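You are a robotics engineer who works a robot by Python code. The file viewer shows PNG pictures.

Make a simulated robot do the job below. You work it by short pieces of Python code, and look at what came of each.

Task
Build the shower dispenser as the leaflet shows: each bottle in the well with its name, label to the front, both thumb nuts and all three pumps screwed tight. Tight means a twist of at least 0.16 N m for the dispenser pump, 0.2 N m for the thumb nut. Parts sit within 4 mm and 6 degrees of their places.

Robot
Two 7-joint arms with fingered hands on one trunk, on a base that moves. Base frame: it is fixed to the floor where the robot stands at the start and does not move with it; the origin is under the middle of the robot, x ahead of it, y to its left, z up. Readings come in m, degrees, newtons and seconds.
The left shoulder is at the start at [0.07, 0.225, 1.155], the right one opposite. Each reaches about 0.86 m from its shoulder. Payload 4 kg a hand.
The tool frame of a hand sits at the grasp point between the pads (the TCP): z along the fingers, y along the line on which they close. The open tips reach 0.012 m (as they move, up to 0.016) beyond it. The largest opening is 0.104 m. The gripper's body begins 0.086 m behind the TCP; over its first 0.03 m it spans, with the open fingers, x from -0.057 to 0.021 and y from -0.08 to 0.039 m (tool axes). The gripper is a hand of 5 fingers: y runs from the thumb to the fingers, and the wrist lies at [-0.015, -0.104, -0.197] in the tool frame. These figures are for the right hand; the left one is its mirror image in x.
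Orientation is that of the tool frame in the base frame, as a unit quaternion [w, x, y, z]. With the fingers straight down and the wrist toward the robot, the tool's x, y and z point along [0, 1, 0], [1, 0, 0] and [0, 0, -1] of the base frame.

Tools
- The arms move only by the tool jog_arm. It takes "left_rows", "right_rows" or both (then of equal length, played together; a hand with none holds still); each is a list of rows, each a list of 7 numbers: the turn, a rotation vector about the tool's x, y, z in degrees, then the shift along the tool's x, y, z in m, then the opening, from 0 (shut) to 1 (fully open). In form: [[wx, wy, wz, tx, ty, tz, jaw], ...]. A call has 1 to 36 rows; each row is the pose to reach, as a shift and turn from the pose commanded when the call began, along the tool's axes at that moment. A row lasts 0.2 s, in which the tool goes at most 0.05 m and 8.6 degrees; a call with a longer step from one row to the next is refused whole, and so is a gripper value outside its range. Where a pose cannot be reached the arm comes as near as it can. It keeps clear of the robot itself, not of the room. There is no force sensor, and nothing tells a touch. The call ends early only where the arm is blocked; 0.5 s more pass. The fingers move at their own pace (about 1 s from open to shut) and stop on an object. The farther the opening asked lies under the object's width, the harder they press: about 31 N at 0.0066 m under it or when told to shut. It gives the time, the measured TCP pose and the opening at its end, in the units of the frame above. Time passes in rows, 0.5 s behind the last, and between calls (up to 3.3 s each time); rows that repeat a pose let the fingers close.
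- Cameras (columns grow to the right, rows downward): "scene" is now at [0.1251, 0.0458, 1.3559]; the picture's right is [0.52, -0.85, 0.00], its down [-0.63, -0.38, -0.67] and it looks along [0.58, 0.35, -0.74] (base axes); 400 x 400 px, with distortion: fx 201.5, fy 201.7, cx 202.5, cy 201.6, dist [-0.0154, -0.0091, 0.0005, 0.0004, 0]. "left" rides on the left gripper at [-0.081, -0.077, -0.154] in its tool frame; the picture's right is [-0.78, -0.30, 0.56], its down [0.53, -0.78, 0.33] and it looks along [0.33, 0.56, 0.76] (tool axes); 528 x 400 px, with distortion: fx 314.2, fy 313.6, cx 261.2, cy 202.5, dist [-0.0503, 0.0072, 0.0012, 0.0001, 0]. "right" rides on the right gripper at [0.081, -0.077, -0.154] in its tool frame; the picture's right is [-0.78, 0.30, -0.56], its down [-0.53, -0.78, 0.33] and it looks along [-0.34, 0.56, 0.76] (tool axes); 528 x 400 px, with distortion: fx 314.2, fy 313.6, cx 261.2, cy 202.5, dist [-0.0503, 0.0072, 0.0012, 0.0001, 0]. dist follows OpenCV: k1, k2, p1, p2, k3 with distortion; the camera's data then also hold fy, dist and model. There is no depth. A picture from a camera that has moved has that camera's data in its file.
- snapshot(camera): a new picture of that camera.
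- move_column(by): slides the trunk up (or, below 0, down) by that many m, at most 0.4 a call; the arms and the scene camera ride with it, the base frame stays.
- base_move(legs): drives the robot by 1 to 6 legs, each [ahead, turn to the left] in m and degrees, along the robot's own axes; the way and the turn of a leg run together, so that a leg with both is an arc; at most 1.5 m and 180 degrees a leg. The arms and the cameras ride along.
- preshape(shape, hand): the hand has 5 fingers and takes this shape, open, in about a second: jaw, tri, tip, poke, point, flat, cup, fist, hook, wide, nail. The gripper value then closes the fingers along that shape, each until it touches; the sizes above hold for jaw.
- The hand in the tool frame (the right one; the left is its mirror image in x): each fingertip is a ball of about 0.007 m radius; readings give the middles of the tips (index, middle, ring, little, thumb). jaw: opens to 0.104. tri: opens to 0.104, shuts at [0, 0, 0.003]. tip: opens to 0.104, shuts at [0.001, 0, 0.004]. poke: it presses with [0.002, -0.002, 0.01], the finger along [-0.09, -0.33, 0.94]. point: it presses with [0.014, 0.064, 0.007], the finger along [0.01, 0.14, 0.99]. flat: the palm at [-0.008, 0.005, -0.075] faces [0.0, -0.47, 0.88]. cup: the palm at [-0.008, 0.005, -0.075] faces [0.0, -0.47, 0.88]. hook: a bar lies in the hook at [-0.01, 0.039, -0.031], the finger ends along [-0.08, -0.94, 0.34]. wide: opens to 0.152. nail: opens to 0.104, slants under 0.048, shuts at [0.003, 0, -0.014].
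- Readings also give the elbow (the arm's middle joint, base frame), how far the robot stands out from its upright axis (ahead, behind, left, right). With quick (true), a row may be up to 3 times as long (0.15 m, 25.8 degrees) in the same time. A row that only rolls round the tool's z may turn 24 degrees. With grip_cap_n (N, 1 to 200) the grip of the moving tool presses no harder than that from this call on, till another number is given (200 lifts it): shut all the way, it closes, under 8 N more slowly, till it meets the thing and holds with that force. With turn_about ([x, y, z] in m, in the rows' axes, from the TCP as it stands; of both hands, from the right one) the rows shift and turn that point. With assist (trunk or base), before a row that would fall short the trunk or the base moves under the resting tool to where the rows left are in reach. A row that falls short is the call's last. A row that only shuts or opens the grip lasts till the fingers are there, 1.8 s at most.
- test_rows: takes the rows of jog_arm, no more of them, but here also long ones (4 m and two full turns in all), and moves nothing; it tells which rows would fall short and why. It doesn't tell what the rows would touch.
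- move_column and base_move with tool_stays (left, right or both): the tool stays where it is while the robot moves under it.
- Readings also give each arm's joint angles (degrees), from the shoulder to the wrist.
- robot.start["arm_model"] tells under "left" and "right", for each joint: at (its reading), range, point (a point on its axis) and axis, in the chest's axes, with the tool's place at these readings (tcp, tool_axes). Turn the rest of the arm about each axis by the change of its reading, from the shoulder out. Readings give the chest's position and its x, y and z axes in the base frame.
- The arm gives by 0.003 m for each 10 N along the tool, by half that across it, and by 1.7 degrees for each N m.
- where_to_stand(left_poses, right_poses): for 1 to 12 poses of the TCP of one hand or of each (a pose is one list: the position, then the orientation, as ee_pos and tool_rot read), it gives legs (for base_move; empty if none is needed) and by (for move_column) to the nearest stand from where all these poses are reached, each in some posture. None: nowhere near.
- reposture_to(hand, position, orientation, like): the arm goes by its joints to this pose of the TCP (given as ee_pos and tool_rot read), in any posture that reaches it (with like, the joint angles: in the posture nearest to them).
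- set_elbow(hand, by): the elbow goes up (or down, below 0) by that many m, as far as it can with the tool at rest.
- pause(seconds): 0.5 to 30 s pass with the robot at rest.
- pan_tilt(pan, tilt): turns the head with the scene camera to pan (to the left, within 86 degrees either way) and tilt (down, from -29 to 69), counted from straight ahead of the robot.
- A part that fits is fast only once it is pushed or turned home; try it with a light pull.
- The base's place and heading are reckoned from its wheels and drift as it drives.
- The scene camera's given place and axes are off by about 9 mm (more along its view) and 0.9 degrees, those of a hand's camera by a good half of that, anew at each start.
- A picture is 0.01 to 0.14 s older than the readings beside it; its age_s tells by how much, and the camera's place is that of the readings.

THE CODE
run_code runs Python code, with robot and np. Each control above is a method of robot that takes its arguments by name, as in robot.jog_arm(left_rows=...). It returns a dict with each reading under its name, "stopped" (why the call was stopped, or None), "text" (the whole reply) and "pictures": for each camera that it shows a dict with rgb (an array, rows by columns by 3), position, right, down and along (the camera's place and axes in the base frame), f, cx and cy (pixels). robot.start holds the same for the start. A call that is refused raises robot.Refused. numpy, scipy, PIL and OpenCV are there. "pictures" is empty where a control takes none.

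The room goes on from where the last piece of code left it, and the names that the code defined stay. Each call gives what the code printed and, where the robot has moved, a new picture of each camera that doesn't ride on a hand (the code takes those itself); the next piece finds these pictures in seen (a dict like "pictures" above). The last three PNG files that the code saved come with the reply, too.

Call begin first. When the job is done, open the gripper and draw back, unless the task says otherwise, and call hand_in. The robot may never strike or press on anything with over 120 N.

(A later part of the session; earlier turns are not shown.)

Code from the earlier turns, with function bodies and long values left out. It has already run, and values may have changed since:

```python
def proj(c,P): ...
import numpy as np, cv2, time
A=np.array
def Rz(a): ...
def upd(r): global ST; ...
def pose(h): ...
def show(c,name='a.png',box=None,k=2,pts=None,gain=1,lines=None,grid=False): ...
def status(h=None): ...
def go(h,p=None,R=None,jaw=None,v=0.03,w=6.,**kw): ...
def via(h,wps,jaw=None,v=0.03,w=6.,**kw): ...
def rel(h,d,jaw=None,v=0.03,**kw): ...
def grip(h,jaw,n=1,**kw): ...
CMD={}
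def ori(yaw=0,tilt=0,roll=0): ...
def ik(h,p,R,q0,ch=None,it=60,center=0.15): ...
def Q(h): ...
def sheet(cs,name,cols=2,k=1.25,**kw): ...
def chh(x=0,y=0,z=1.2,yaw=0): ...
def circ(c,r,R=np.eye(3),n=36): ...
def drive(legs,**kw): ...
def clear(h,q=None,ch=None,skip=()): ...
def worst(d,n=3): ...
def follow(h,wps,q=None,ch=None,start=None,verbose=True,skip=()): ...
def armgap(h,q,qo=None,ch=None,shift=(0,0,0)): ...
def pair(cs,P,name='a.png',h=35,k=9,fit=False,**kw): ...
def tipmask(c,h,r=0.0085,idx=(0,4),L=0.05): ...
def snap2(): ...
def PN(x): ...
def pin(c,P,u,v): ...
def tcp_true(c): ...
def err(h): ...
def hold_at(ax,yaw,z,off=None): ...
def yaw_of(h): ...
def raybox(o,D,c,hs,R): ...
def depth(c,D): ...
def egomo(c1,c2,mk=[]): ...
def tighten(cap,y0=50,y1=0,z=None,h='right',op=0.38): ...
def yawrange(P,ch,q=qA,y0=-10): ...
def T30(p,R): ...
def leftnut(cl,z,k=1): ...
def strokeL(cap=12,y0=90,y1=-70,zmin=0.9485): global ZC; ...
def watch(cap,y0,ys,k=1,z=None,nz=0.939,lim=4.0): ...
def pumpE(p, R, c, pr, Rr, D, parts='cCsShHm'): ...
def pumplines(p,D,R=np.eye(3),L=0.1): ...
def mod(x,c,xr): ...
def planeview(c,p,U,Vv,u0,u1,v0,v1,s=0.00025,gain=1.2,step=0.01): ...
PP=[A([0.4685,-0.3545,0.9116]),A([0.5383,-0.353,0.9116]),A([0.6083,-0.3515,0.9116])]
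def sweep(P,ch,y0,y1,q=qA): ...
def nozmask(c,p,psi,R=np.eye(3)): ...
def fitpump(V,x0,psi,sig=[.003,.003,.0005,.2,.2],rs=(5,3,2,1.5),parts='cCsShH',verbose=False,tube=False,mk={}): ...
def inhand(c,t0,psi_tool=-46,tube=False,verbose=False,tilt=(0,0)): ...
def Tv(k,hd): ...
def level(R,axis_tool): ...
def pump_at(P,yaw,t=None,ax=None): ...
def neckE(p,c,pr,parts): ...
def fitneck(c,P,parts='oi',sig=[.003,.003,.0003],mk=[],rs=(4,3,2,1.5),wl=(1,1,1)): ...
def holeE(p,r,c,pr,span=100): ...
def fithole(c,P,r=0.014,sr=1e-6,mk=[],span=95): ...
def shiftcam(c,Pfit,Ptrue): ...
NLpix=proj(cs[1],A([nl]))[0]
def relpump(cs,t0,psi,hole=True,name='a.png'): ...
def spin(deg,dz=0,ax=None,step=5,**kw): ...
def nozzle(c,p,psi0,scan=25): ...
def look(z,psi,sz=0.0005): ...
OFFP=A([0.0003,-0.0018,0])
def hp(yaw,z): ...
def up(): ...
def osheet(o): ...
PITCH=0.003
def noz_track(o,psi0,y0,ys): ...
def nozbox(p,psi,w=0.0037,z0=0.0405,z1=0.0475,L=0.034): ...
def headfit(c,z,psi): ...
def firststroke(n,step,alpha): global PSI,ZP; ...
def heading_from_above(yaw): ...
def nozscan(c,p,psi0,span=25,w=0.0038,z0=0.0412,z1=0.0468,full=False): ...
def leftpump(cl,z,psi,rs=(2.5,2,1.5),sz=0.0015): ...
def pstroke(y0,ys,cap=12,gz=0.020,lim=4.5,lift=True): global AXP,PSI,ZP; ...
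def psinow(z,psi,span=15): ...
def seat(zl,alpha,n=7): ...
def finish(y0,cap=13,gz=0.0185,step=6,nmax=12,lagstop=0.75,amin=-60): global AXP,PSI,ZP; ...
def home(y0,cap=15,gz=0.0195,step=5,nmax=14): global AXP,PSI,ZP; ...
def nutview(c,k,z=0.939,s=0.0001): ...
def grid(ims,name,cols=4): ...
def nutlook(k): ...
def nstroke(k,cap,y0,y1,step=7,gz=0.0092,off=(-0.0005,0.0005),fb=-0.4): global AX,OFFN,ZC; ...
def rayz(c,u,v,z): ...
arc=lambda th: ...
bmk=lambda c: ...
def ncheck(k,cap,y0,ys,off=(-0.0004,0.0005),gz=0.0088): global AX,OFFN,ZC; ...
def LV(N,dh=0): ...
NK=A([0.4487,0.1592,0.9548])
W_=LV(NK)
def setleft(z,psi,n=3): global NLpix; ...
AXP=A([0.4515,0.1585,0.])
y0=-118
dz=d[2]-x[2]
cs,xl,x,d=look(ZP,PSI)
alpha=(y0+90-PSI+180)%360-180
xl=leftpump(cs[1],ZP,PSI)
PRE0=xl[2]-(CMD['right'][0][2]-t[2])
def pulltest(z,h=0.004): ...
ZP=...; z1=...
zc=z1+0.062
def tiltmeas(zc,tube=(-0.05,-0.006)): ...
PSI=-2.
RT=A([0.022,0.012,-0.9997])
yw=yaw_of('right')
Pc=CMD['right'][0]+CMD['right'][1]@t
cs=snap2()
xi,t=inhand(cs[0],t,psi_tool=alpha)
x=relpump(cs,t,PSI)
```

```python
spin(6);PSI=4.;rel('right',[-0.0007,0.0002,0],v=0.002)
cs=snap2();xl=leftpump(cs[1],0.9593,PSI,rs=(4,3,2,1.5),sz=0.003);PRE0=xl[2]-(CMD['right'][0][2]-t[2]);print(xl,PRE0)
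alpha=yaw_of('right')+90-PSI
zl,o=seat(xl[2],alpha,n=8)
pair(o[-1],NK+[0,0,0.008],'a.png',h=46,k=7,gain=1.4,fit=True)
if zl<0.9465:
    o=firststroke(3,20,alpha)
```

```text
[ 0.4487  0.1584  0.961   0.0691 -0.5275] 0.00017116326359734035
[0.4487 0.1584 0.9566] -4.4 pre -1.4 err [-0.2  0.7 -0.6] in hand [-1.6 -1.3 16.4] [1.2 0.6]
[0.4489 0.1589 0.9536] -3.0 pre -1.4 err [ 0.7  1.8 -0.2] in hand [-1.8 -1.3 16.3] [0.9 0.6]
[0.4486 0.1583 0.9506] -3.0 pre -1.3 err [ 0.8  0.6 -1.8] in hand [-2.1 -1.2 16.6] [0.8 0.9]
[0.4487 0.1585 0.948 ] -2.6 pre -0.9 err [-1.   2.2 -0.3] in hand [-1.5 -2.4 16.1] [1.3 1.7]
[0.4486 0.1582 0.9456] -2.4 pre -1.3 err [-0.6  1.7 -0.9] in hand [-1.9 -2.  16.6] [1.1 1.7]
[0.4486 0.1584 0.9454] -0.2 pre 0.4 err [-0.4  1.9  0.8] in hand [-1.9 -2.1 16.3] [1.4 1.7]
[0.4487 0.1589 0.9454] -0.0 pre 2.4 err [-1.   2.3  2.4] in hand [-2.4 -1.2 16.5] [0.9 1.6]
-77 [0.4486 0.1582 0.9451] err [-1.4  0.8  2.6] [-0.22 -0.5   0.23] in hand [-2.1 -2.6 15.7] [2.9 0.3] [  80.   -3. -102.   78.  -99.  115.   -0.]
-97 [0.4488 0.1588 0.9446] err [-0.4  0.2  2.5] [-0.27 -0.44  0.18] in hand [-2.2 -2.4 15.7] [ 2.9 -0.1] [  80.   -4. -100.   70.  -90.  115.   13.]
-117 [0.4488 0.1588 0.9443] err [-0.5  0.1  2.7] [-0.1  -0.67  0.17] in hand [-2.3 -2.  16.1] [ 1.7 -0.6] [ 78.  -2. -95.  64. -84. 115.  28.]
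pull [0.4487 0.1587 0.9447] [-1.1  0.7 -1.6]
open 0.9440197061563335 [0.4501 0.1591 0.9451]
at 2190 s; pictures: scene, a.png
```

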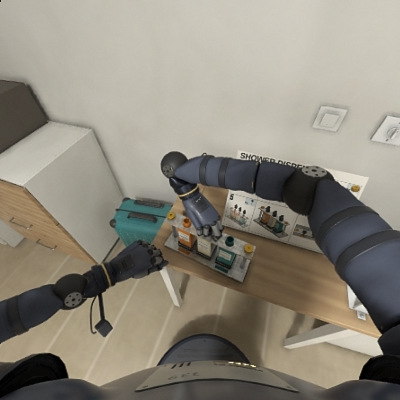

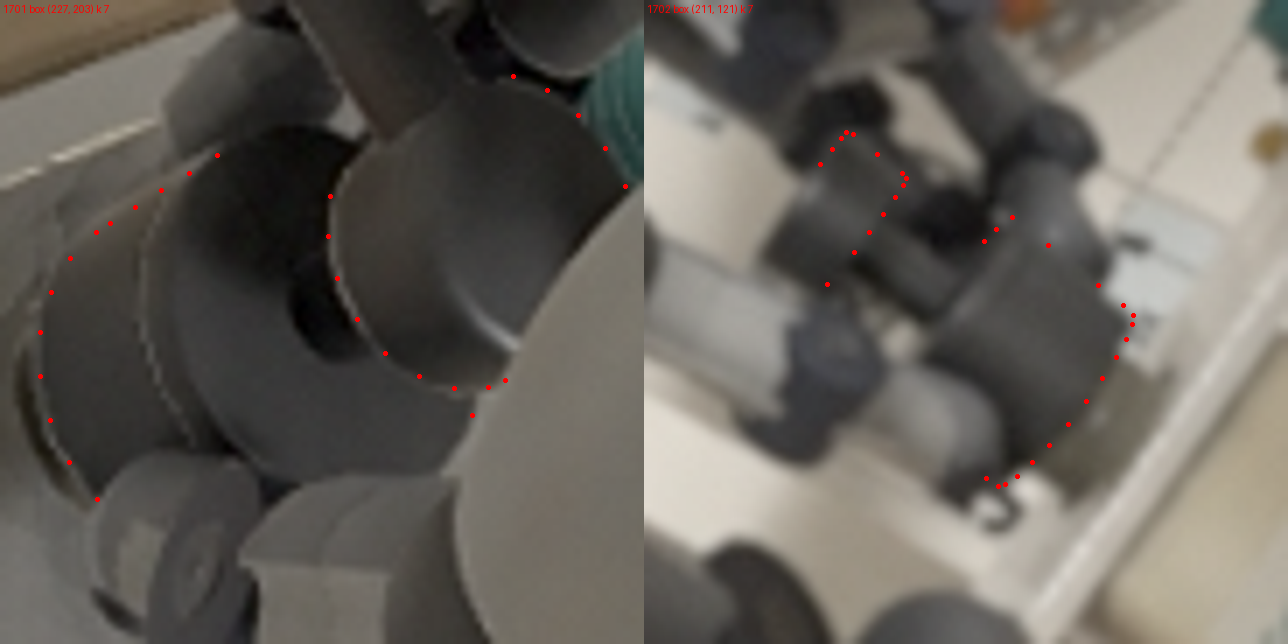

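```python
PSI=304.;ZP=0.9444;up()
def two():
    global PSI
    o=pstroke(80,[-15,-110],cap=11,gz=0.0205)
    y0=min(80,PSI-90+22);o2=pstroke(y0,[-30,-115],cap=11,gz=0.0185)
    PSI=psinow(ZP,PSI-4,15)[0]%360;print('PSI',PSI)
    return o,o2
o,o2=two();o,o2=two()
sheet([k[0] for k in (o[0],o[-1],o2[0],o2[-1])],'s.png',k=2.4,box=(170,170,370,350),gain=1.6)
```

```text
alpha 226 psi 304.0 z 0.9444 (exp 0.9444) in tool [ 0.5 -1.7 20. ] axis [0.4512 0.1584] yawerr -0.00
   -15 z 0.9437 err [-1.8  0.5 -0.2] [ 0.13 -0.22 -0.14] [[9.1, 18.1], [-9.1, 18.1], [-0.4, -23.4]]
   -110 z 0.9436 err [-1.   1.5 -0.7] [ 0.25 -0.24 -0.15] [[9.1, 18.1], [-9.0, 16.9], [-0.4, -23.4]]
  open z 0.9429 (exp 0.9428) springback [ 0.056 -0.7    0.487 -0.054  0.036  0.161] psi 114.0
alpha 22 psi 109.5 z 0.9429 (exp 0.9428) in tool [ 0.4 -2.2 19.7] axis [0.4515 0.158 ] yawerr 0.07
   -30 z 0.9431 err [-1.9  1.2  0.8] [-0.04 -0.57 -0.01] [[8.9, 19.0], [-9.8, 18.7], [0.0, -23.1]]
   -115 z 0.9421 err [-1.3  1.9  0.3] [-0.24  0.09 -0.09] [[9.6, 18.1], [-9.3, 17.3], [-1.4, -22.8]]
  open z 0.9418 (exp 0.9415) springback [-0.318 -0.774  0.872  0.232 -0.073  0.193] psi -44.5
PSI 315.5
alpha 214 psi 315.5 z 0.9415 (exp 0.9416) in tool [ 0.7 -1.7 21.5] axis [0.4506 0.1581] yawerr -0.00
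   -15 z 0.9414 err [-1.3  0.1 -1.1] [-0.21 -0.36 -0.25] [[8.8, 18.8], [-10.0, 18.8], [0.4, -22.5]]
   -110 z 0.9404 err [-0.2  1.3 -1.1] [-0.24 -0.25 -0.  ] [[9.0, 18.7], [-10.0, 18.8], [0.4, -22.5]]
  open z 0.9398 (exp 0.9400) springback [-0.591 -0.328  0.984  0.067 -0.046 -0.022] psi 125.5
alpha 22 psi 126.0 z 0.9405 (exp 0.9399) in tool [ 0.1 -1.3 17.2] axis [0.4509 0.1587] yawerr -0.17
   -30 z 0.9410 err [-0.4  0.5  0.4] [-0.03 -0.46 -0.01] [[8.4, 18.8], [-8.8, 19.2], [0.4, -22.0]]
   -115 z 0.9387 err [-2.6 -0.3 -0.5] [-0.25 -0.07  0.02] [[8.4, 18.8], [-7.7, 18.8], [0.4, -22.0]]
  open z 0.9380 (exp 0.9385) springback [ 0.087  0.011  0.174 -0.009 -0.017 -0.036] psi -41.0
PSI 320.5
at 2274 s; pictures: scene, s.png
```

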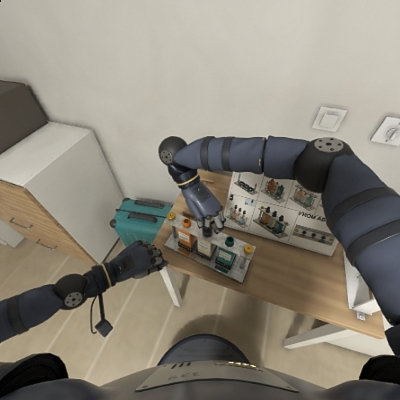

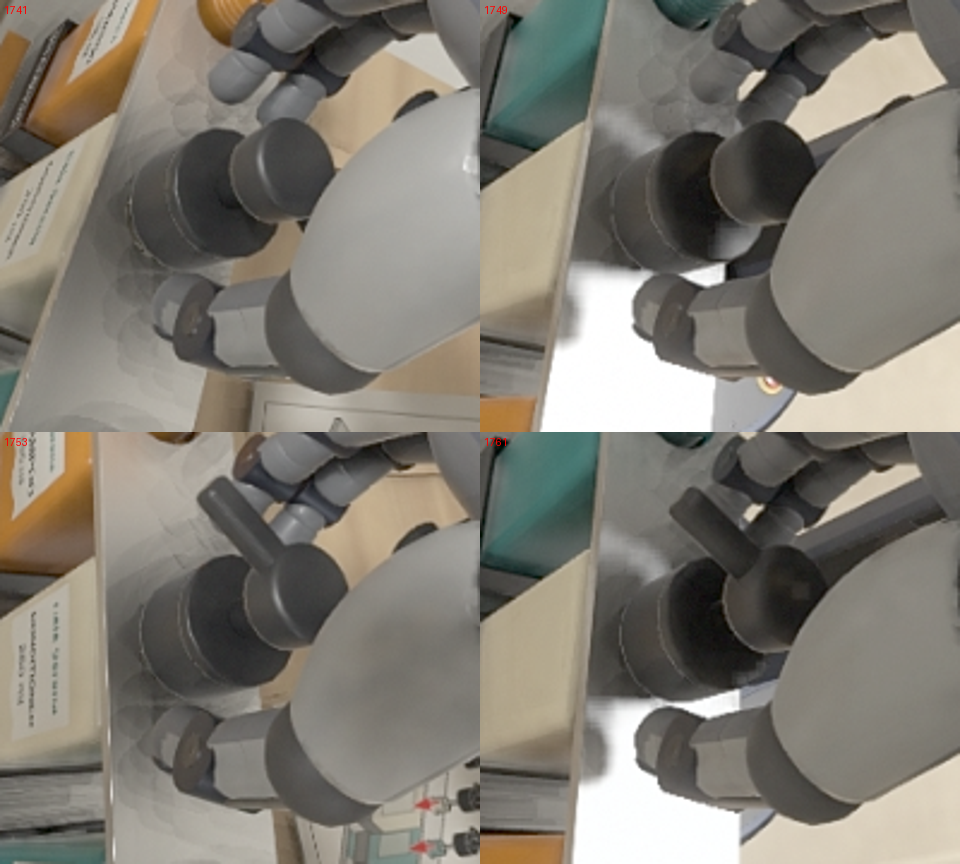

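```python
o3=pstroke(80,[20,80-(PSI-194)],cap=11,gz=0.0205)
PSI=194.;o=finish(84,cap=14,step=7,nmax=16)
```

```text
alpha 210 psi 320.5 z 0.9387 (exp 0.9384) in tool [ 0.1 -1.3 21.6] axis [0.451  0.1584] yawerr -0.10
   20 z 0.9386 err [-1.3  0.4 -1.1] [-0.05 -0.51 -0.13] [[8.8, 17.3], [-9.1, 18.8], [-0.2, -22.3]]
   -46.5 z 0.9354 err [-0.5  1.  -1.4] [-0.24 -0.53 -0.15] [[8.5, 16.8], [-9.1, 18.8], [-2.4, -22.6]]
  open z 0.9378 (exp 0.9373) springback [-0.536 -1.263  0.879  0.048  0.066  0.008] psi 194.0
psi 200.0 z 0.9373 in tool [ 0.5 -1.1 19.5] yawerr -0.41
  yaw 77.0 psi 200.0 err [-0.6  1.  -0.6] yawerr -0.13 [[9.3, 19.7], [-9.0, 17.9], [-2.2, -20.4]]
  yaw 70.0 psi 190.0 err [-1.2 -0.1 -1.5] yawerr 0.1 [[9.3, 19.7], [-9.0, 17.9], [-0.4, -20.9]]
  yaw 63.0 psi 182.5 err [-1.3  0.1 -1.6] yawerr -0.2 [[9.3, 19.7], [-9.6, 17.5], [-0.4, -20.9]]
  yaw 56.0 psi 162.0 err [-0.4  0.  -0.5] yawerr -0.23 [[8.5, 19.0], [-9.6, 17.5], [2.0, -21.6]]
  yaw 49.0 psi 168.5 err [-0.8  0.4 -0.5] yawerr 0.13 [[8.8, 19.3], [-9.6, 17.5], [1.2, -22.2]]
  yaw 42.0 psi 160.5 err [-1.2  0.5 -0.4] yawerr 0.09 [[8.8, 19.3], [-9.6, 17.5], [-0.1, -22.1]]
  yaw 35.0 psi 158.5 err [-2.1 -1.  -0.6] yawerr 0.25 [[8.8, 18.2], [-8.9, 18.2], [-2.4, -21.4]]
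  yaw 28.0 psi 160.0 err [-2.1 -1.1 -0.6] yawerr 0.47 [[8.8, 18.2], [-7.8, 18.0], [-2.6, -21.1]]
  yaw 21.0 psi 161.0 err [-1.1  0.2 -0.8] yawerr 0.7 [[8.8, 18.2], [-7.8, 18.0], [-4.3, -21.1]]
  open z 0.9375 springback [ 0.134  0.562  0.1   -0.055  0.023 -0.681] yawerr -0.22 psi 161.0
at 2313 s; pictures: scene, c.png
```

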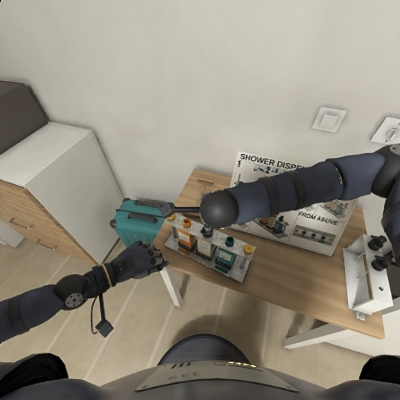

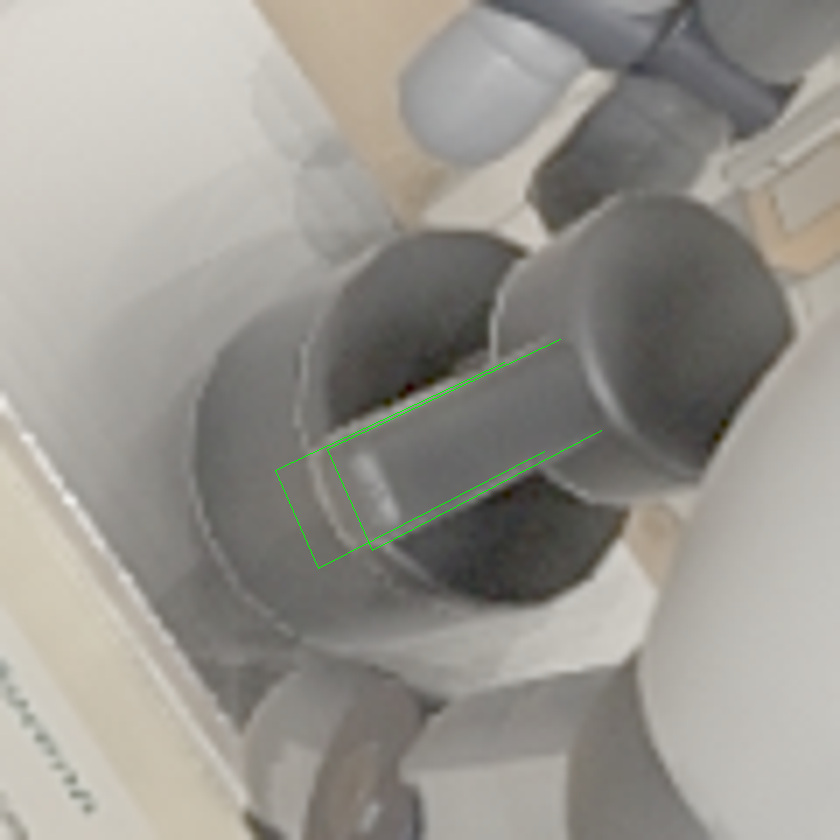

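```python
PSI0=160.5
go('right',*hp(20,1.05),v=0.02);status()
N1=A([0.4413,0.0853,0.9548])
print(PP)
def plan(ch,yp,q=None):
    w=[(A([0.48,-0.02,1.08]),ori(20)),(A([0.48,-0.17,1.08]),ori(-10)),(A([PP[1][0],PP[1][1],1.06]),ori(yp)),(A([PP[1][0],PP[1][1],0.93]),ori(yp)),(A([PP[1][0],PP[1][1],1.06]),ori(yp)),(A([0.49,-0.17,1.11]),ori(-10)),(A([0.49,-0.02,1.11]),ori(-30)),(A([N1[0],N1[1],1.09]),ori(-50)),(A([N1[0],N1[1],0.96]),ori(-50))]
    return follow('right',w,ch=ch,skip=('pumps','rack','disp'))
for hd in (20.4,10,0):
    print(hd);plan(chh(0.017,0.003,1.295,hd),-45)
```

```text
left p [0.3167 0.2524 0.9444] z [ 0.592 -0.212 -0.778] y [ 0.563 -0.581  0.587] w 0.0959 q [-6.5, 66.9, -40.9, 128.4, 70.1, 1.9, -43.0] elb [-0.1    0.516  1.146]
right p [0.4509 0.1609 1.0485] z [ 0.005  0.004 -1.   ] y [0.94  0.34  0.006] w 0.0475 q [92.2, 20.3, -100.3, 119.4, -129.8, 88.5, -76.7] elb [ 0.49  -0.167  1.298]
t 2314.0 chest [0.0166 0.0017 1.2883]
[array([ 0.4685, -0.3545,  0.9116]), array([ 0.5383, -0.353 ,  0.9116]), array([ 0.6083, -0.3515,  0.9116])]
20.4
   [  99   59 -104  141 -129   79  -92] err 0.0 m 3 el [ 0.43 -0.37  1.32] [('upper-door', 0.093), ('fore-door', 0.105), ('palm-strut', 0.18)]
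   [  91   85  -96  143 -131   90  -85] err 0.043 m 1 el [ 0.32 -0.47  1.29] [('upper-door', 0.082), ('fore-door', 0.094), ('palm-strut', 0.176)]
   [  73  101  -83  129 -131   84  -82] err 0.043 m 1 el [ 0.24 -0.51  1.31] [('palm-door', 0.08), ('wrist-door', 0.135), ('palm-handle', 0.142)]
   [  53   92  -88  120 -147   71  -64] err 0.043 m 17 el [ 0.28 -0.49  1.29] [('palm-door', 0.08), ('palm-handle', 0.12), ('fore-door', 0.131)]
   [  55  102  -67  129 -129   81  -79] err 0.043 m 15 el [ 0.24 -0.5   1.33] [('palm-door', 0.08), ('palm-handle', 0.12), ('fore-door', 0.134)]
   [  58   83  -53  143 -125   96  -91] err 0.043 m 1 el [ 0.32 -0.47  1.28] [('palm-door', 0.117), ('upper-door', 0.12), ('fore-door', 0.132)]
   [ 104   40 -102  130 -109  109  -43] err 0.043 m 1 el [ 0.47 -0.28  1.35] [('upper-door', 0.086), ('fore-door', 0.098), ('upper-handle', 0.19)]
   [ 114    9 -115  111  -83   99  -15] err 0.043 m 10 el [ 0.46 -0.11  1.42] [('palm-strut', 0.216), ('palm-leaf', 0.221), ('upper-door', 0.235)]
   [  99    4 -125  106  -96   92   -9] err 0.043 m 20 el [ 0.47 -0.08  1.33] [('palm-strut', 0.178), ('palm-leaf', 0.18), ('palm-table', 0.2)]
10
   [ 100   44 -105  132 -127   74  -94] err 0.0 m 12 el [ 0.41 -0.37  1.33] [('upper-door', 0.105), ('fore-door', 0.117), ('palm-strut', 0.18)]
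   [  97   67 -102  141 -130   88  -83] err 0.0 m 3 el [ 0.32 -0.47  1.31] [('upper-door', 0.095), ('fore-door', 0.107), ('palm-strut', 0.187)]
   [  87   83  -94  123 -131   89  -82] err 0.0 m 5 el [ 0.24 -0.52  1.29] [('palm-door', 0.08), ('wrist-door', 0.135), ('fore-door', 0.137)]
   [  67   76  -96  115 -146   76  -70] err 0.0 m 18 el [ 0.27 -0.5   1.26] [('palm-door', 0.08), ('palm-handle', 0.12), ('palm-leaf', 0.132)]
   [  77   83  -83  123 -132   90  -83] err 0.0 m 21 el [ 0.24 -0.52  1.28] [('palm-door', 0.08), ('palm-handle', 0.12), ('fore-door', 0.134)]
   [  88   67  -85  139 -125   94  -90] err 0.0 m 5 el [ 0.32 -0.47  1.29] [('palm-door', 0.117), ('upper-door', 0.121), ('fore-door', 0.133)]
   [ 109   25 -107  121 -107  100  -47] err 0.0 m 7 el [ 0.43 -0.28  1.39] [('upper-door', 0.094), ('fore-door', 0.106), ('palm-leaf', 0.209)]
   [ 114   -3 -113  102  -84   97  -22] err 0.0 m 16 el [ 0.42 -0.12  1.42] [('palm-strut', 0.216), ('palm-leaf', 0.221), ('upper-door', 0.237)]
   [  97   -7 -122   97  -98   92  -16] err 0.0 m 16 el [ 0.43 -0.1   1.33] [('palm-strut', 0.178), ('palm-leaf', 0.18), ('palm-table', 0.2)]
0
   [ 100   31 -104  124 -125   69  -97] err 0.0 m 20 el [ 0.38 -0.37  1.34] [('upper-door', 0.124), ('fore-door', 0.136), ('palm-strut', 0.18)]
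   [  99   51 -104  133 -128   83  -84] err 0.0 m 11 el [ 0.31 -0.47  1.33] [('upper-door', 0.117), ('fore-door', 0.129), ('palm-strut', 0.187)]
   [  94   65 -102  116 -129   87  -81] err 0.0 m 13 el [ 0.24 -0.51  1.3 ] [('palm-door', 0.08), ('wrist-door', 0.135), ('fore-door', 0.137)]
   [  76   61 -104  108 -143   76  -72] err 0.0 m 21 el [ 0.26 -0.5   1.25] [('palm-door', 0.08), ('palm-handle', 0.12), ('palm-leaf', 0.132)]
   [  89   66  -96  116 -130   88  -82] err 0.0 m 24 el [ 0.24 -0.51  1.29] [('palm-door', 0.08), ('palm-handle', 0.12), ('wrist-door', 0.135)]
   [  99   51  -97  131 -123   86  -88] err 0.0 m 13 el [ 0.31 -0.47  1.33] [('palm-door', 0.117), ('upper-door', 0.138), ('fore-door', 0.15)]
   [ 110   13 -107  112 -106   94  -52] err 0.0 m 16 el [ 0.4  -0.28  1.4 ] [('upper-door', 0.118), ('fore-door', 0.13), ('palm-leaf', 0.209)]
   [ 113  -13 -110   94  -86   97  -29] err 0.0 m 10 el [ 0.38 -0.13  1.41] [('palm-strut', 0.216), ('palm-leaf', 0.221), ('upper-door', 0.244)]
   [  94  -16 -118   88 -101   94  -24] err 0.0 m 7 el [ 0.4  -0.11  1.31] [('palm-strut', 0.178), ('palm-leaf', 0.18), ('palm-table', 0.2)]
at 2314 s; pictures: scene
```

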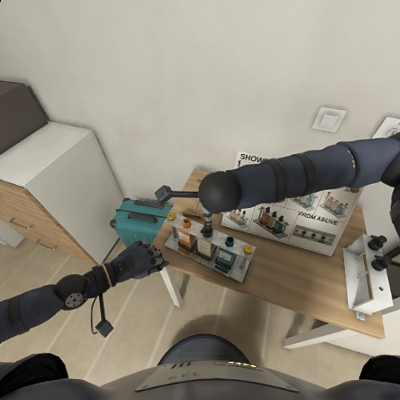

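```python
for hd in (8,14,20):
    ch=chh(0.017,0.003,1.293,hd);W1=LV(N1,hd-20);pv=W1[2][0]+Rz(hd-20)@A([0,0.018,0])
    ql,e,m,el=ik('left',pv,W1[2][1],Q('left'),ch);print('hd',hd,'left',pv,ql.round(0),round(e,4),round(m),worst(clear('left',ql,ch),2))
    q=Q('right');row=[]
    for y in list(range(20,90,20))+list(range(80,-181,-20)):
        g=[]
        for z in (0.957,1.004,1.085):
            q,e,m,el=ik('right',A([N1[0]+0.003,N1[1],z]),ori(y),q,ch);g.append((round(e*1000),round(m),round(armgap('right',q,ql,ch)[0],3),worst(clear('right',q,ch,skip=('disp',)),1)[0][1]))
        row.append((y,min(k[1] for k in g),max(k[0] for k in g),min(k[2] for k in g),min(k[3] for k in g)))
    print([tuple(float(v) for v in r) for r in row[4:]])
```

```text
hd 8 left [0.3315 0.2034 0.945 ] [ -2.  77. -54. 129.  67.  15. -39.] 0.0 15 [('palm-disp', 0.082), ('wrist-disp', 0.139)]
[(80.0, 7.0, 0.0, 0.099, 0.138), (60.0, 23.0, 0.0, 0.112, 0.145), (40.0, 18.0, 0.0, 0.09, 0.147), (20.0, 20.0, 0.0, 0.07, 0.153), (0.0, 25.0, 0.0, 0.059, 0.163), (-20.0, 22.0, 0.0, 0.061, 0.164), (-40.0, 17.0, 0.0, 0.079, 0.17), (-60.0, 14.0, 0.0, 0.072, 0.18), (-80.0, 13.0, 0.0, 0.067, 0.174), (-100.0, 11.0, 0.0, 0.067, 0.149), (-120.0, 10.0, 0.0, 0.077, 0.138), (-140.0, 11.0, 0.0, 0.087, 0.137), (-160.0, 15.0, 0.0, 0.076, 0.145), (-180.0, 22.0, 0.0, 0.073, 0.151)]
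hd 14 left [0.3197 0.1913 0.945 ] [-21.  57. -28. 132.  62.  -6. -44.] 0.0 12 [('palm-disp', 0.092), ('wrist-disp', 0.155)]
[(80.0, 11.0, 0.0, 0.103, 0.132), (60.0, 18.0, 0.0, 0.11, 0.139), (40.0, 15.0, 0.0, 0.083, 0.147), (20.0, 16.0, 0.0, 0.068, 0.153), (0.0, 20.0, 0.0, 0.057, 0.163), (-20.0, 25.0, 0.0, 0.066, 0.164), (-40.0, 22.0, 0.0, 0.077, 0.17), (-60.0, 19.0, 0.0, 0.072, 0.18), (-80.0, 16.0, 0.0, 0.066, 0.174), (-100.0, 13.0, 0.0, 0.07, 0.149), (-120.0, 12.0, 0.0, 0.081, 0.138), (-140.0, 14.0, 0.0, 0.083, 0.137), (-160.0, 18.0, 0.0, 0.074, 0.145), (-180.0, 25.0, 0.0, 0.072, 0.151)]
hd 20 left [0.3093 0.178  0.945 ] [-23.  42. -26. 133.  50. -18. -42.] 0.0 11 [('palm-disp', 0.101), ('wrist-disp', 0.17)]
[(80.0, 14.0, 0.0, 0.107, 0.128), (60.0, 13.0, 0.0, 0.101, 0.137), (40.0, 10.0, 0.0, 0.077, 0.147), (20.0, 11.0, 0.0, 0.064, 0.153), (0.0, 15.0, 0.0, 0.058, 0.163), (-20.0, 22.0, 0.0, 0.072, 0.164), (-40.0, 22.0, 0.0, 0.075, 0.17), (-60.0, 19.0, 0.0, 0.071, 0.18), (-80.0, 16.0, 0.0, 0.066, 0.174), (-100.0, 14.0, 0.0, 0.073, 0.149), (-120.0, 14.0, 0.0, 0.085, 0.138), (-140.0, 15.0, 0.0, 0.08, 0.137), (-160.0, 20.0, 0.0, 0.074, 0.145), (-180.0, 26.0, 0.0, 0.073, 0.151)]
at 2314 s; pictures: none, as the robot has not moved
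```

```python
go('right',A([0.47,0.12,1.08]),ori(20),v=0.03)
go('left',*W_[1],v=0.03);go('left',*W_[0],v=0.04);print(Q('left').round(0))
drive([[0,-20.4]])
via('right',[(A([0.48,-0.17,1.08]),ori(-10)),(A([PP[1][0],PP[1][1],1.05]),ori(-42))],jaw=0.48,v=0.035)
c=snap2()[0];x=fitpump([c],np.r_[PP[1],0,0],91,sig=[.004,.004,.0005,.3,.3],rs=(7,5,3,2,1.5));print(x,nozscan(c,x[:3],91,20));status()
show(c,'r.png',k=2,gain=1.3,pts=c['fit'][0][c['fit'][1]]);
```

```text
[ 53.  73. -51. 112. 107. -68. -50.]
chest [0.0165 0.003  1.2877] heading 0.09
[ 0.5364 -0.3549  0.9119  0.1309  0.1288] 91.5
left p [0.4657 0.2756 1.0698] z [ 0.086  0.011 -0.996] y [ 0.172 -0.985  0.004] w 0.0959 q [53.5, 73.3, -50.5, 112.2, 106.6, -68.4, -50.1] elb [0.18  0.538 1.228]
right p [ 0.5373 -0.3531  1.0488] z [-0.003  0.005 -1.   ] y [ 0.743 -0.669 -0.006] w 0.0489 q [94.6, 66.3, -102.7, 116.2, -129.0, 84.4, -83.4] elb [ 0.241 -0.516  1.29 ]
t 2321.8 chest [0.0154 0.0024 1.2856]
at 2322 s; pictures: scene, r.png
```

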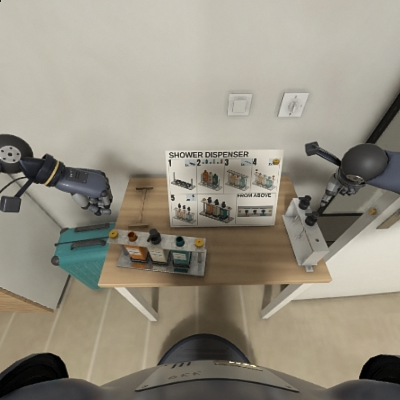

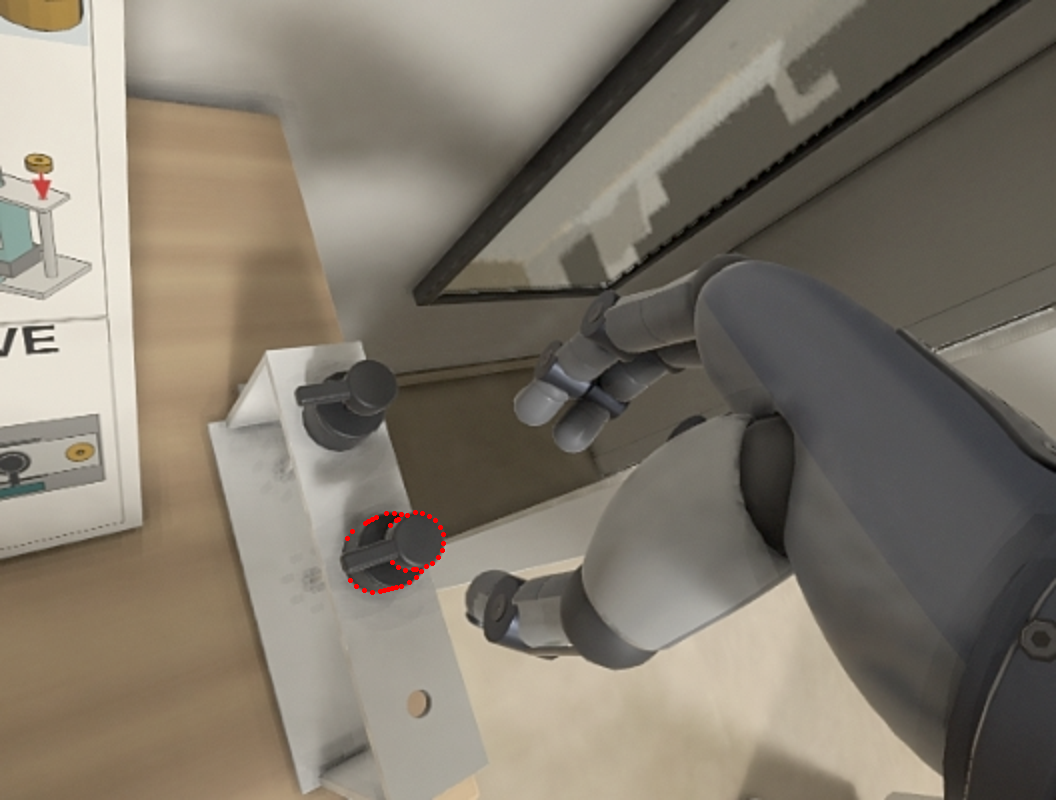

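```python
def rackdown(x,yaw,psi):
    P=x[:3].copy();ax=P.copy()
    for dz,v in ((0.075,0.02),(0.036,0.008),(0.018,0.004)):
        go('right',*hold_at(ax,yaw,ax[2]+dz,OFFP),v=v)
        c=snap2()[0];x=fitpump([c],np.r_[P,0,0],psi,sig=[.003,.003,.0005,.3,.3]);ax=x[:3]-tcp_true(c)+CMD['right'][0]
        tt=c['poses']['right'][1].T@(x[:3]-tcp_true(c));print(dz,x[:3],ax,(tt*1000).round(1))
    return c,x,tt
c,x,t=rackdown(x,-42,91.5);print(nozscan(c,x[:3],91,15))
show(c,'r.png',k=5,gain=1.6,box=(170,170,370,350),pts=c['fit'][0][c['fit'][1]]);
```

```text
0.075 [ 0.5359 -0.3556  0.9122] [ 0.5383 -0.355   0.915 ] [ 1.5 -0.1 71.9]
0.036 [ 0.5369 -0.3551  0.9119] [ 0.5377 -0.3544  0.9144] [ 0.3 -2.6 36.6]
0.018 [ 0.5365 -0.356   0.9121] [ 0.5384 -0.3554  0.914 ] [ 0.  -0.5 18.4]
92.0
at 2326 s; pictures: scene, r.png
```

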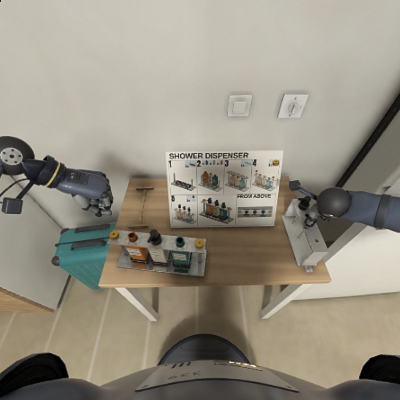

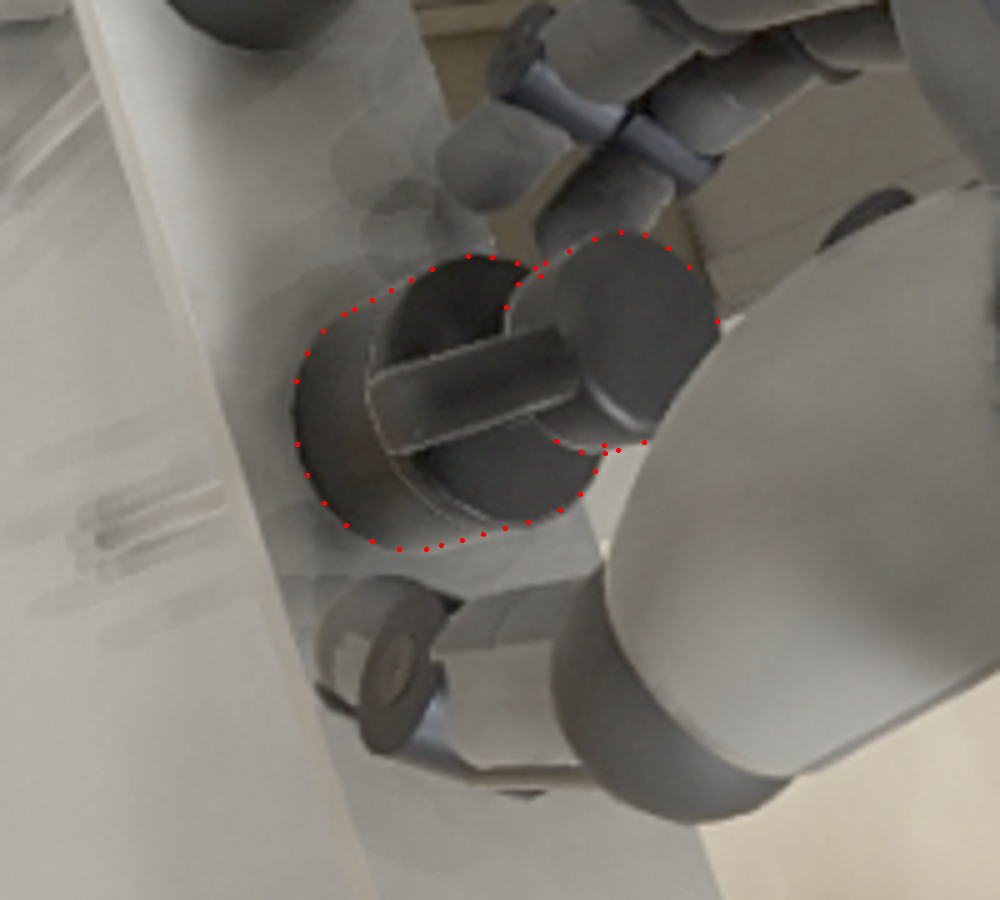

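```python
alpha=-42+90-91.5
w=grip('right',0.0,grip_cap_n=12);print(w,(A(ST['right_fingertips'])[[0,1,4]]*1000).round(1))
c=snap2()[0];xi,t=inhand(c,t,psi_tool=alpha);print(xi,t)
out=[c]
for dz,v in ((0.01,0.003),(0.05,0.008),(0.068,0.01)):
    rel('right',[0,0,dz],v=v);c=snap2()[0];xi,ti=inhand(c,t,psi_tool=alpha);print(xi,ti,err('right')[0].round(1));out.append(c)
t=ti;sheet(out,'s.png',k=2,box=(100,160,360,370),gain=1.4)
```

```text
0.0253 [[  8.3  18.8   4. ]
 [ -9.   17.7   3.8]
 [ -0.5 -24.2   3.4]]
[ 0.5357 -0.3548  0.9122  0.5239 -0.3553] [ 0.0005 -0.0017  0.0188]
[ 0.5369 -0.3556  0.9219  2.2028 -0.6571] [ 0.001  -0.0018  0.0181] [-1.4 -1.3 -1.2]
[ 0.5374 -0.3554  0.9727  2.4723 -1.0537] [ 0.0013 -0.0015  0.0184] [-0.9 -2.6 -2.8]
[ 0.5366 -0.3526  1.04    1.6353 -0.2228] [ 0.0007 -0.0017  0.0182] [-2.9 -1.5 -1.3]
at 2332 s; pictures: scene, s.png
```

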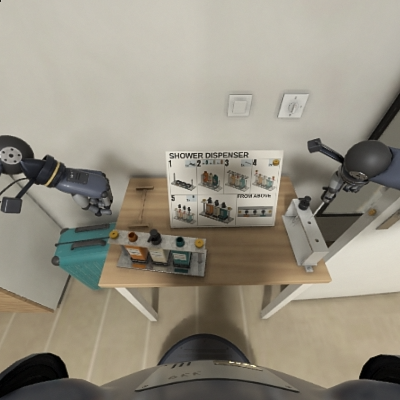

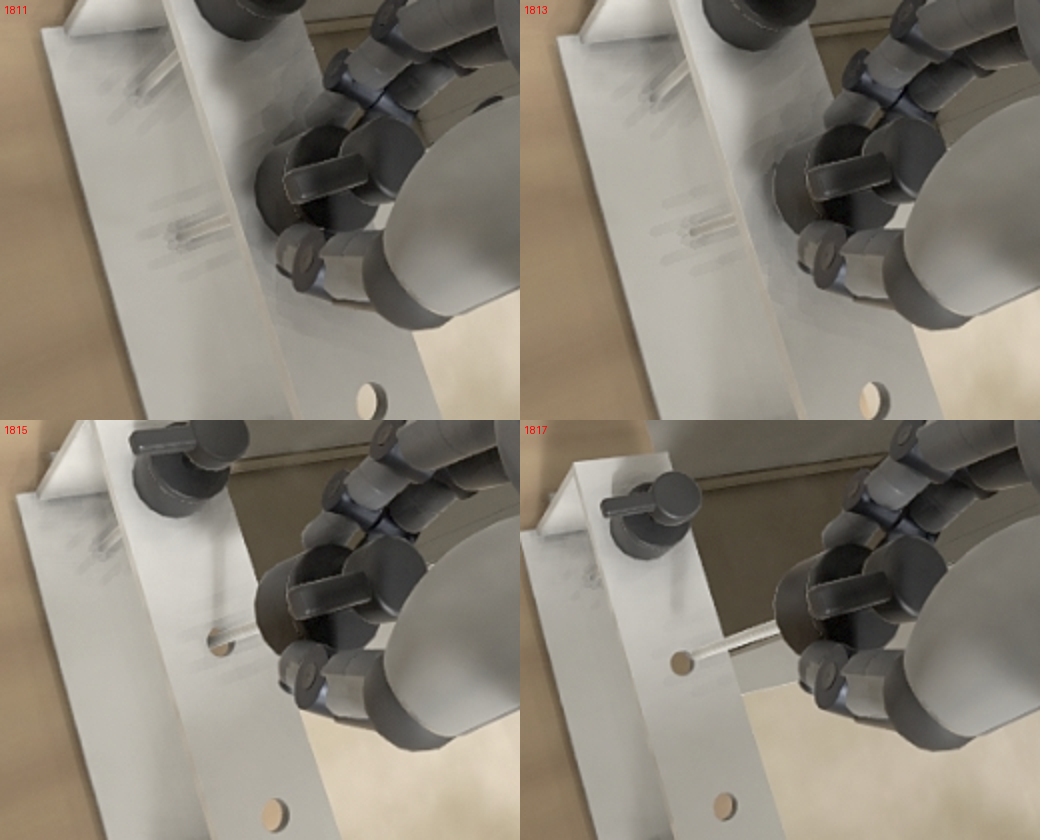

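```python
via('right',[(A([0.53,-0.33,1.11]),ori(-42)),(A([0.49,-0.17,1.11]),ori(-20)),(A([0.48,-0.09,1.11]),ori(-30))],v=0.025)
drive([[0,14]]);status()
W1=LV(N1,-6);W1[2]=(W1[2][0]+Rz(-6)@A([0,0.018,0]),W1[2][1])
r=follow('left',W1)
print([armgap('left',ik('left',*w,Q('left'))[0]) for w in W1])
```

```text
chest [0.0173 0.0014 1.288 ] heading 14.01
left p [0.3873 0.3757 1.0689] z [ 0.08   0.032 -0.996] y [ 0.404 -0.915  0.003] w 0.0959 q [53.3, 73.4, -50.9, 112.1, 106.5, -68.0, -50.4] elb [0.044 0.564 1.236]
right p [0.4881 0.021  1.1109] z [-0.002  0.004 -1.   ] y [ 0.96  -0.279 -0.003] w 0.0248 q [103.5, 28.2, -99.7, 123.2, -112.5, 101.4, -57.1] elb [ 0.455 -0.263  1.355]
t 2337.5 chest [0.0173 0.0014 1.288 ]
   [ 52  76 -51 120 105 -64 -45] err 0.0 m 24 el [0.03 0.56 1.24] [('palm-disp', 0.155), ('wrist-disp', 0.216), ('cam-disp', 0.291)]
   [ 32  80 -57 135  92 -23 -46] err 0.0 m 9 el [-0.    0.56  1.23] [('palm-disp', 0.126), ('wrist-disp', 0.171), ('fore-disp', 0.242)]
   [-18  61 -32 132  31  -3 -10] err 0.0 m 8 el [-0.07  0.5   1.12] [('palm-disp', 0.092), ('wrist-disp', 0.154), ('palm-table', 0.17)]
[(0.19258330035328833, 'palm/cam'), (0.1692455534990989, 'palm/cam'), (0.2176045569250461, 'palm/palm')]
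at 2337 s; pictures: scene
```

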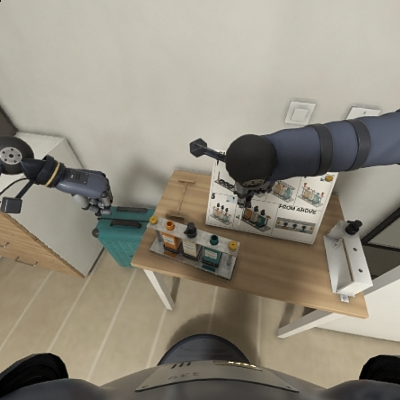

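```python
for w in W1:
    go('left',*w,v=0.03);print(Q('left').round(0),err('left')[0].round(1))
go('right',A([N1[0]+0.006,N1[1],1.10]),ori(-30),v=0.02)
cA=snap2()
go('right',A([N1[0]+0.003,N1[1],1.10]),ori(-117.5),v=0.02);PSI=-117.5+90-alpha
cs=snap2();print(Q('right').round(0),PSI)
for c in (cA[0],cs[0]):
    mk=tipmask(c,'right',idx=(0,1,4));print(fitneck(c,N1,parts='oi',mk=mk),fithole(c,N1,mk=mk,span=75))
show(cs[0],'r.png',k=2,gain=1.3,lines=[circ(N1,0.012)]);show(cs[1],'a.png',k=2,gain=1.3,lines=[circ(N1,0.012)]);
```

```text
[ 52.  77. -51. 120. 105. -64. -46.] [-1.3  0.5  0.3]
[ 33.  80. -58. 135.  93. -23. -47.] [-0.9  2.1  2. ]
[-18.  62. -32. 133.  22.  -3.  -2.] [-0.8  0.4  0.3]
[ 108.    1. -112.   81.  -53.  106.   24.] 16.0
[0.4425 0.0851 0.9547] [0.4422 0.0849 0.935  0.014 ]
[0.4422 0.0856 0.9547] [0.4423 0.0852 0.935  0.014 ]
at 2346 s; pictures: scene, r.png, a.png
```

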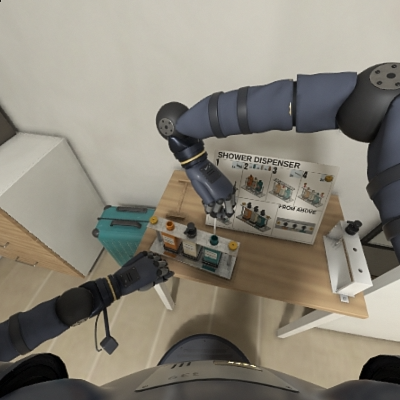

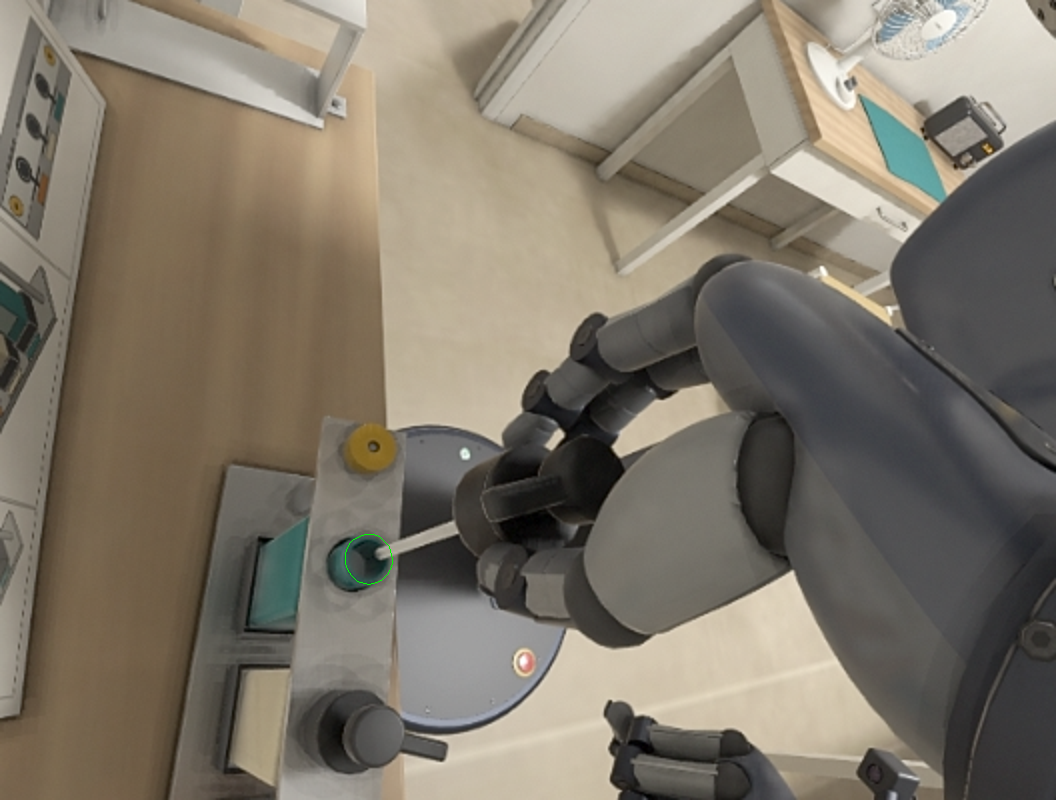

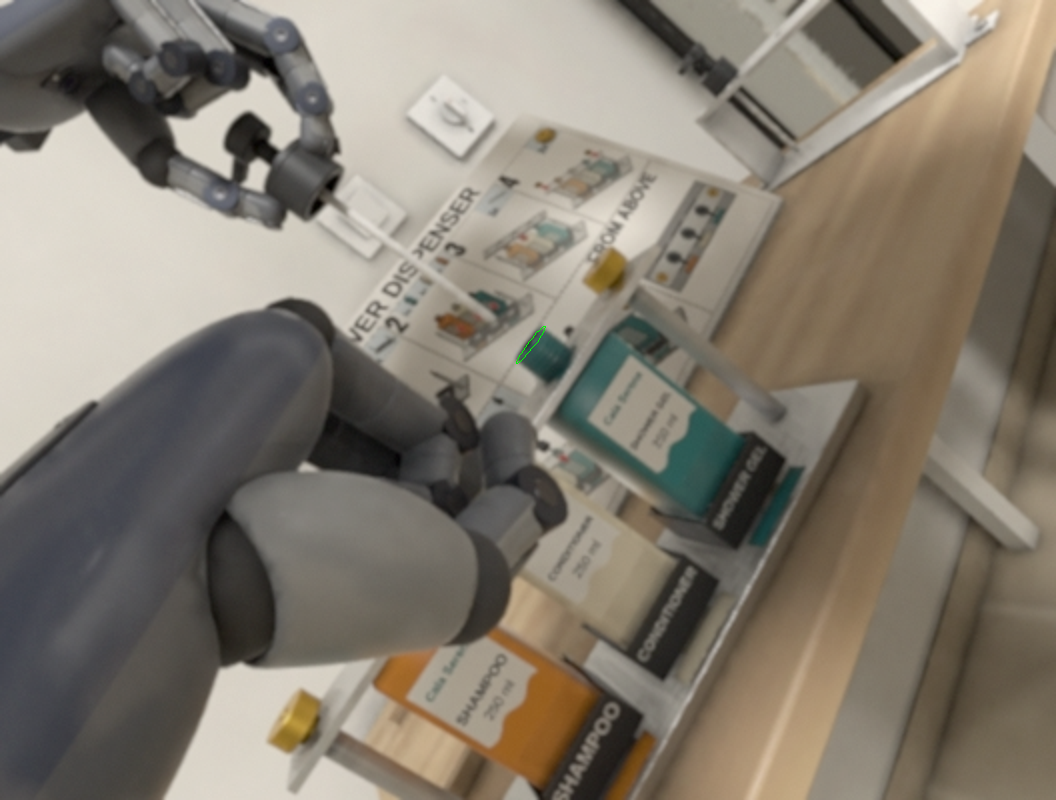

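```python
NK=A([0.4423,0.0853,0.9548]);HOFF=A([0.,-0.0003])
cl=cs[1];xn=fitneck(cl,NK,parts='os',sig=[.003,.003,.003]);NLpix=proj(cl,A([xn[:3]]))[0];print(xn,NLpix)
show(cl,'b.png',box=(240,150,300,205),k=14,gain=1.4,pts=cl['fit'][0][cl['fit'][1]],lines=[circ(xn[:3],0.012)])
def tiltmeas(tube=(-0.098,-0.006)):
    cs=snap2();h=fithole(cs[0],NK[:2]+HOFF,r=0.014,span=75,mk=tipmask(cs[0],'right',idx=(0,1,4)));e1=shiftcam(cs[0],h[:3],np.r_[NK[:2]+HOFF,0.935])
    xi,ti=inhand(cs[0],t,psi_tool=alpha);e2=pin(cs[1],NK,*NLpix)
    x=fitpump(cs,xi,PSI,sig=[.003,.003,.003,3,3],rs=(6,4,3,2,1.5),tube=tube)
    a=PN(x)[1][:,2]
    print('pins',(e1*1000).round(1),(e2*1000).round(1),'fit',x,'cmd axis',CMD['right'][1].T@a,'t',(ti*1000).round(1),xi[3:].round(1),'tip-neck',((x[:3]-0.102*a-NK)*1000).round(1))
    return cs,x,CMD['right'][1].T@a
cs,x,a1=tiltmeas();pair(cs,x[:3]-[0,0,0.05],'a.png',h=110,k=3,gain=1.3,fit=True)
```

```text
[0.4454 0.0834 0.9554] [264.0739 171.122 ]
pins [-0.  -0.2  0. ] [ 0.1  0.5 -1. ] fit [ 0.4455  0.0875  1.0807 -1.0447  0.5859] cmd axis [ 0.0007 -0.0209 -0.9998] t [ 0.9 -1.8 18.6] [-0.2 -0.8] tip-neck [ 2.2  0.4 24. ]
at 2346 s; pictures: b.png, a.png
```

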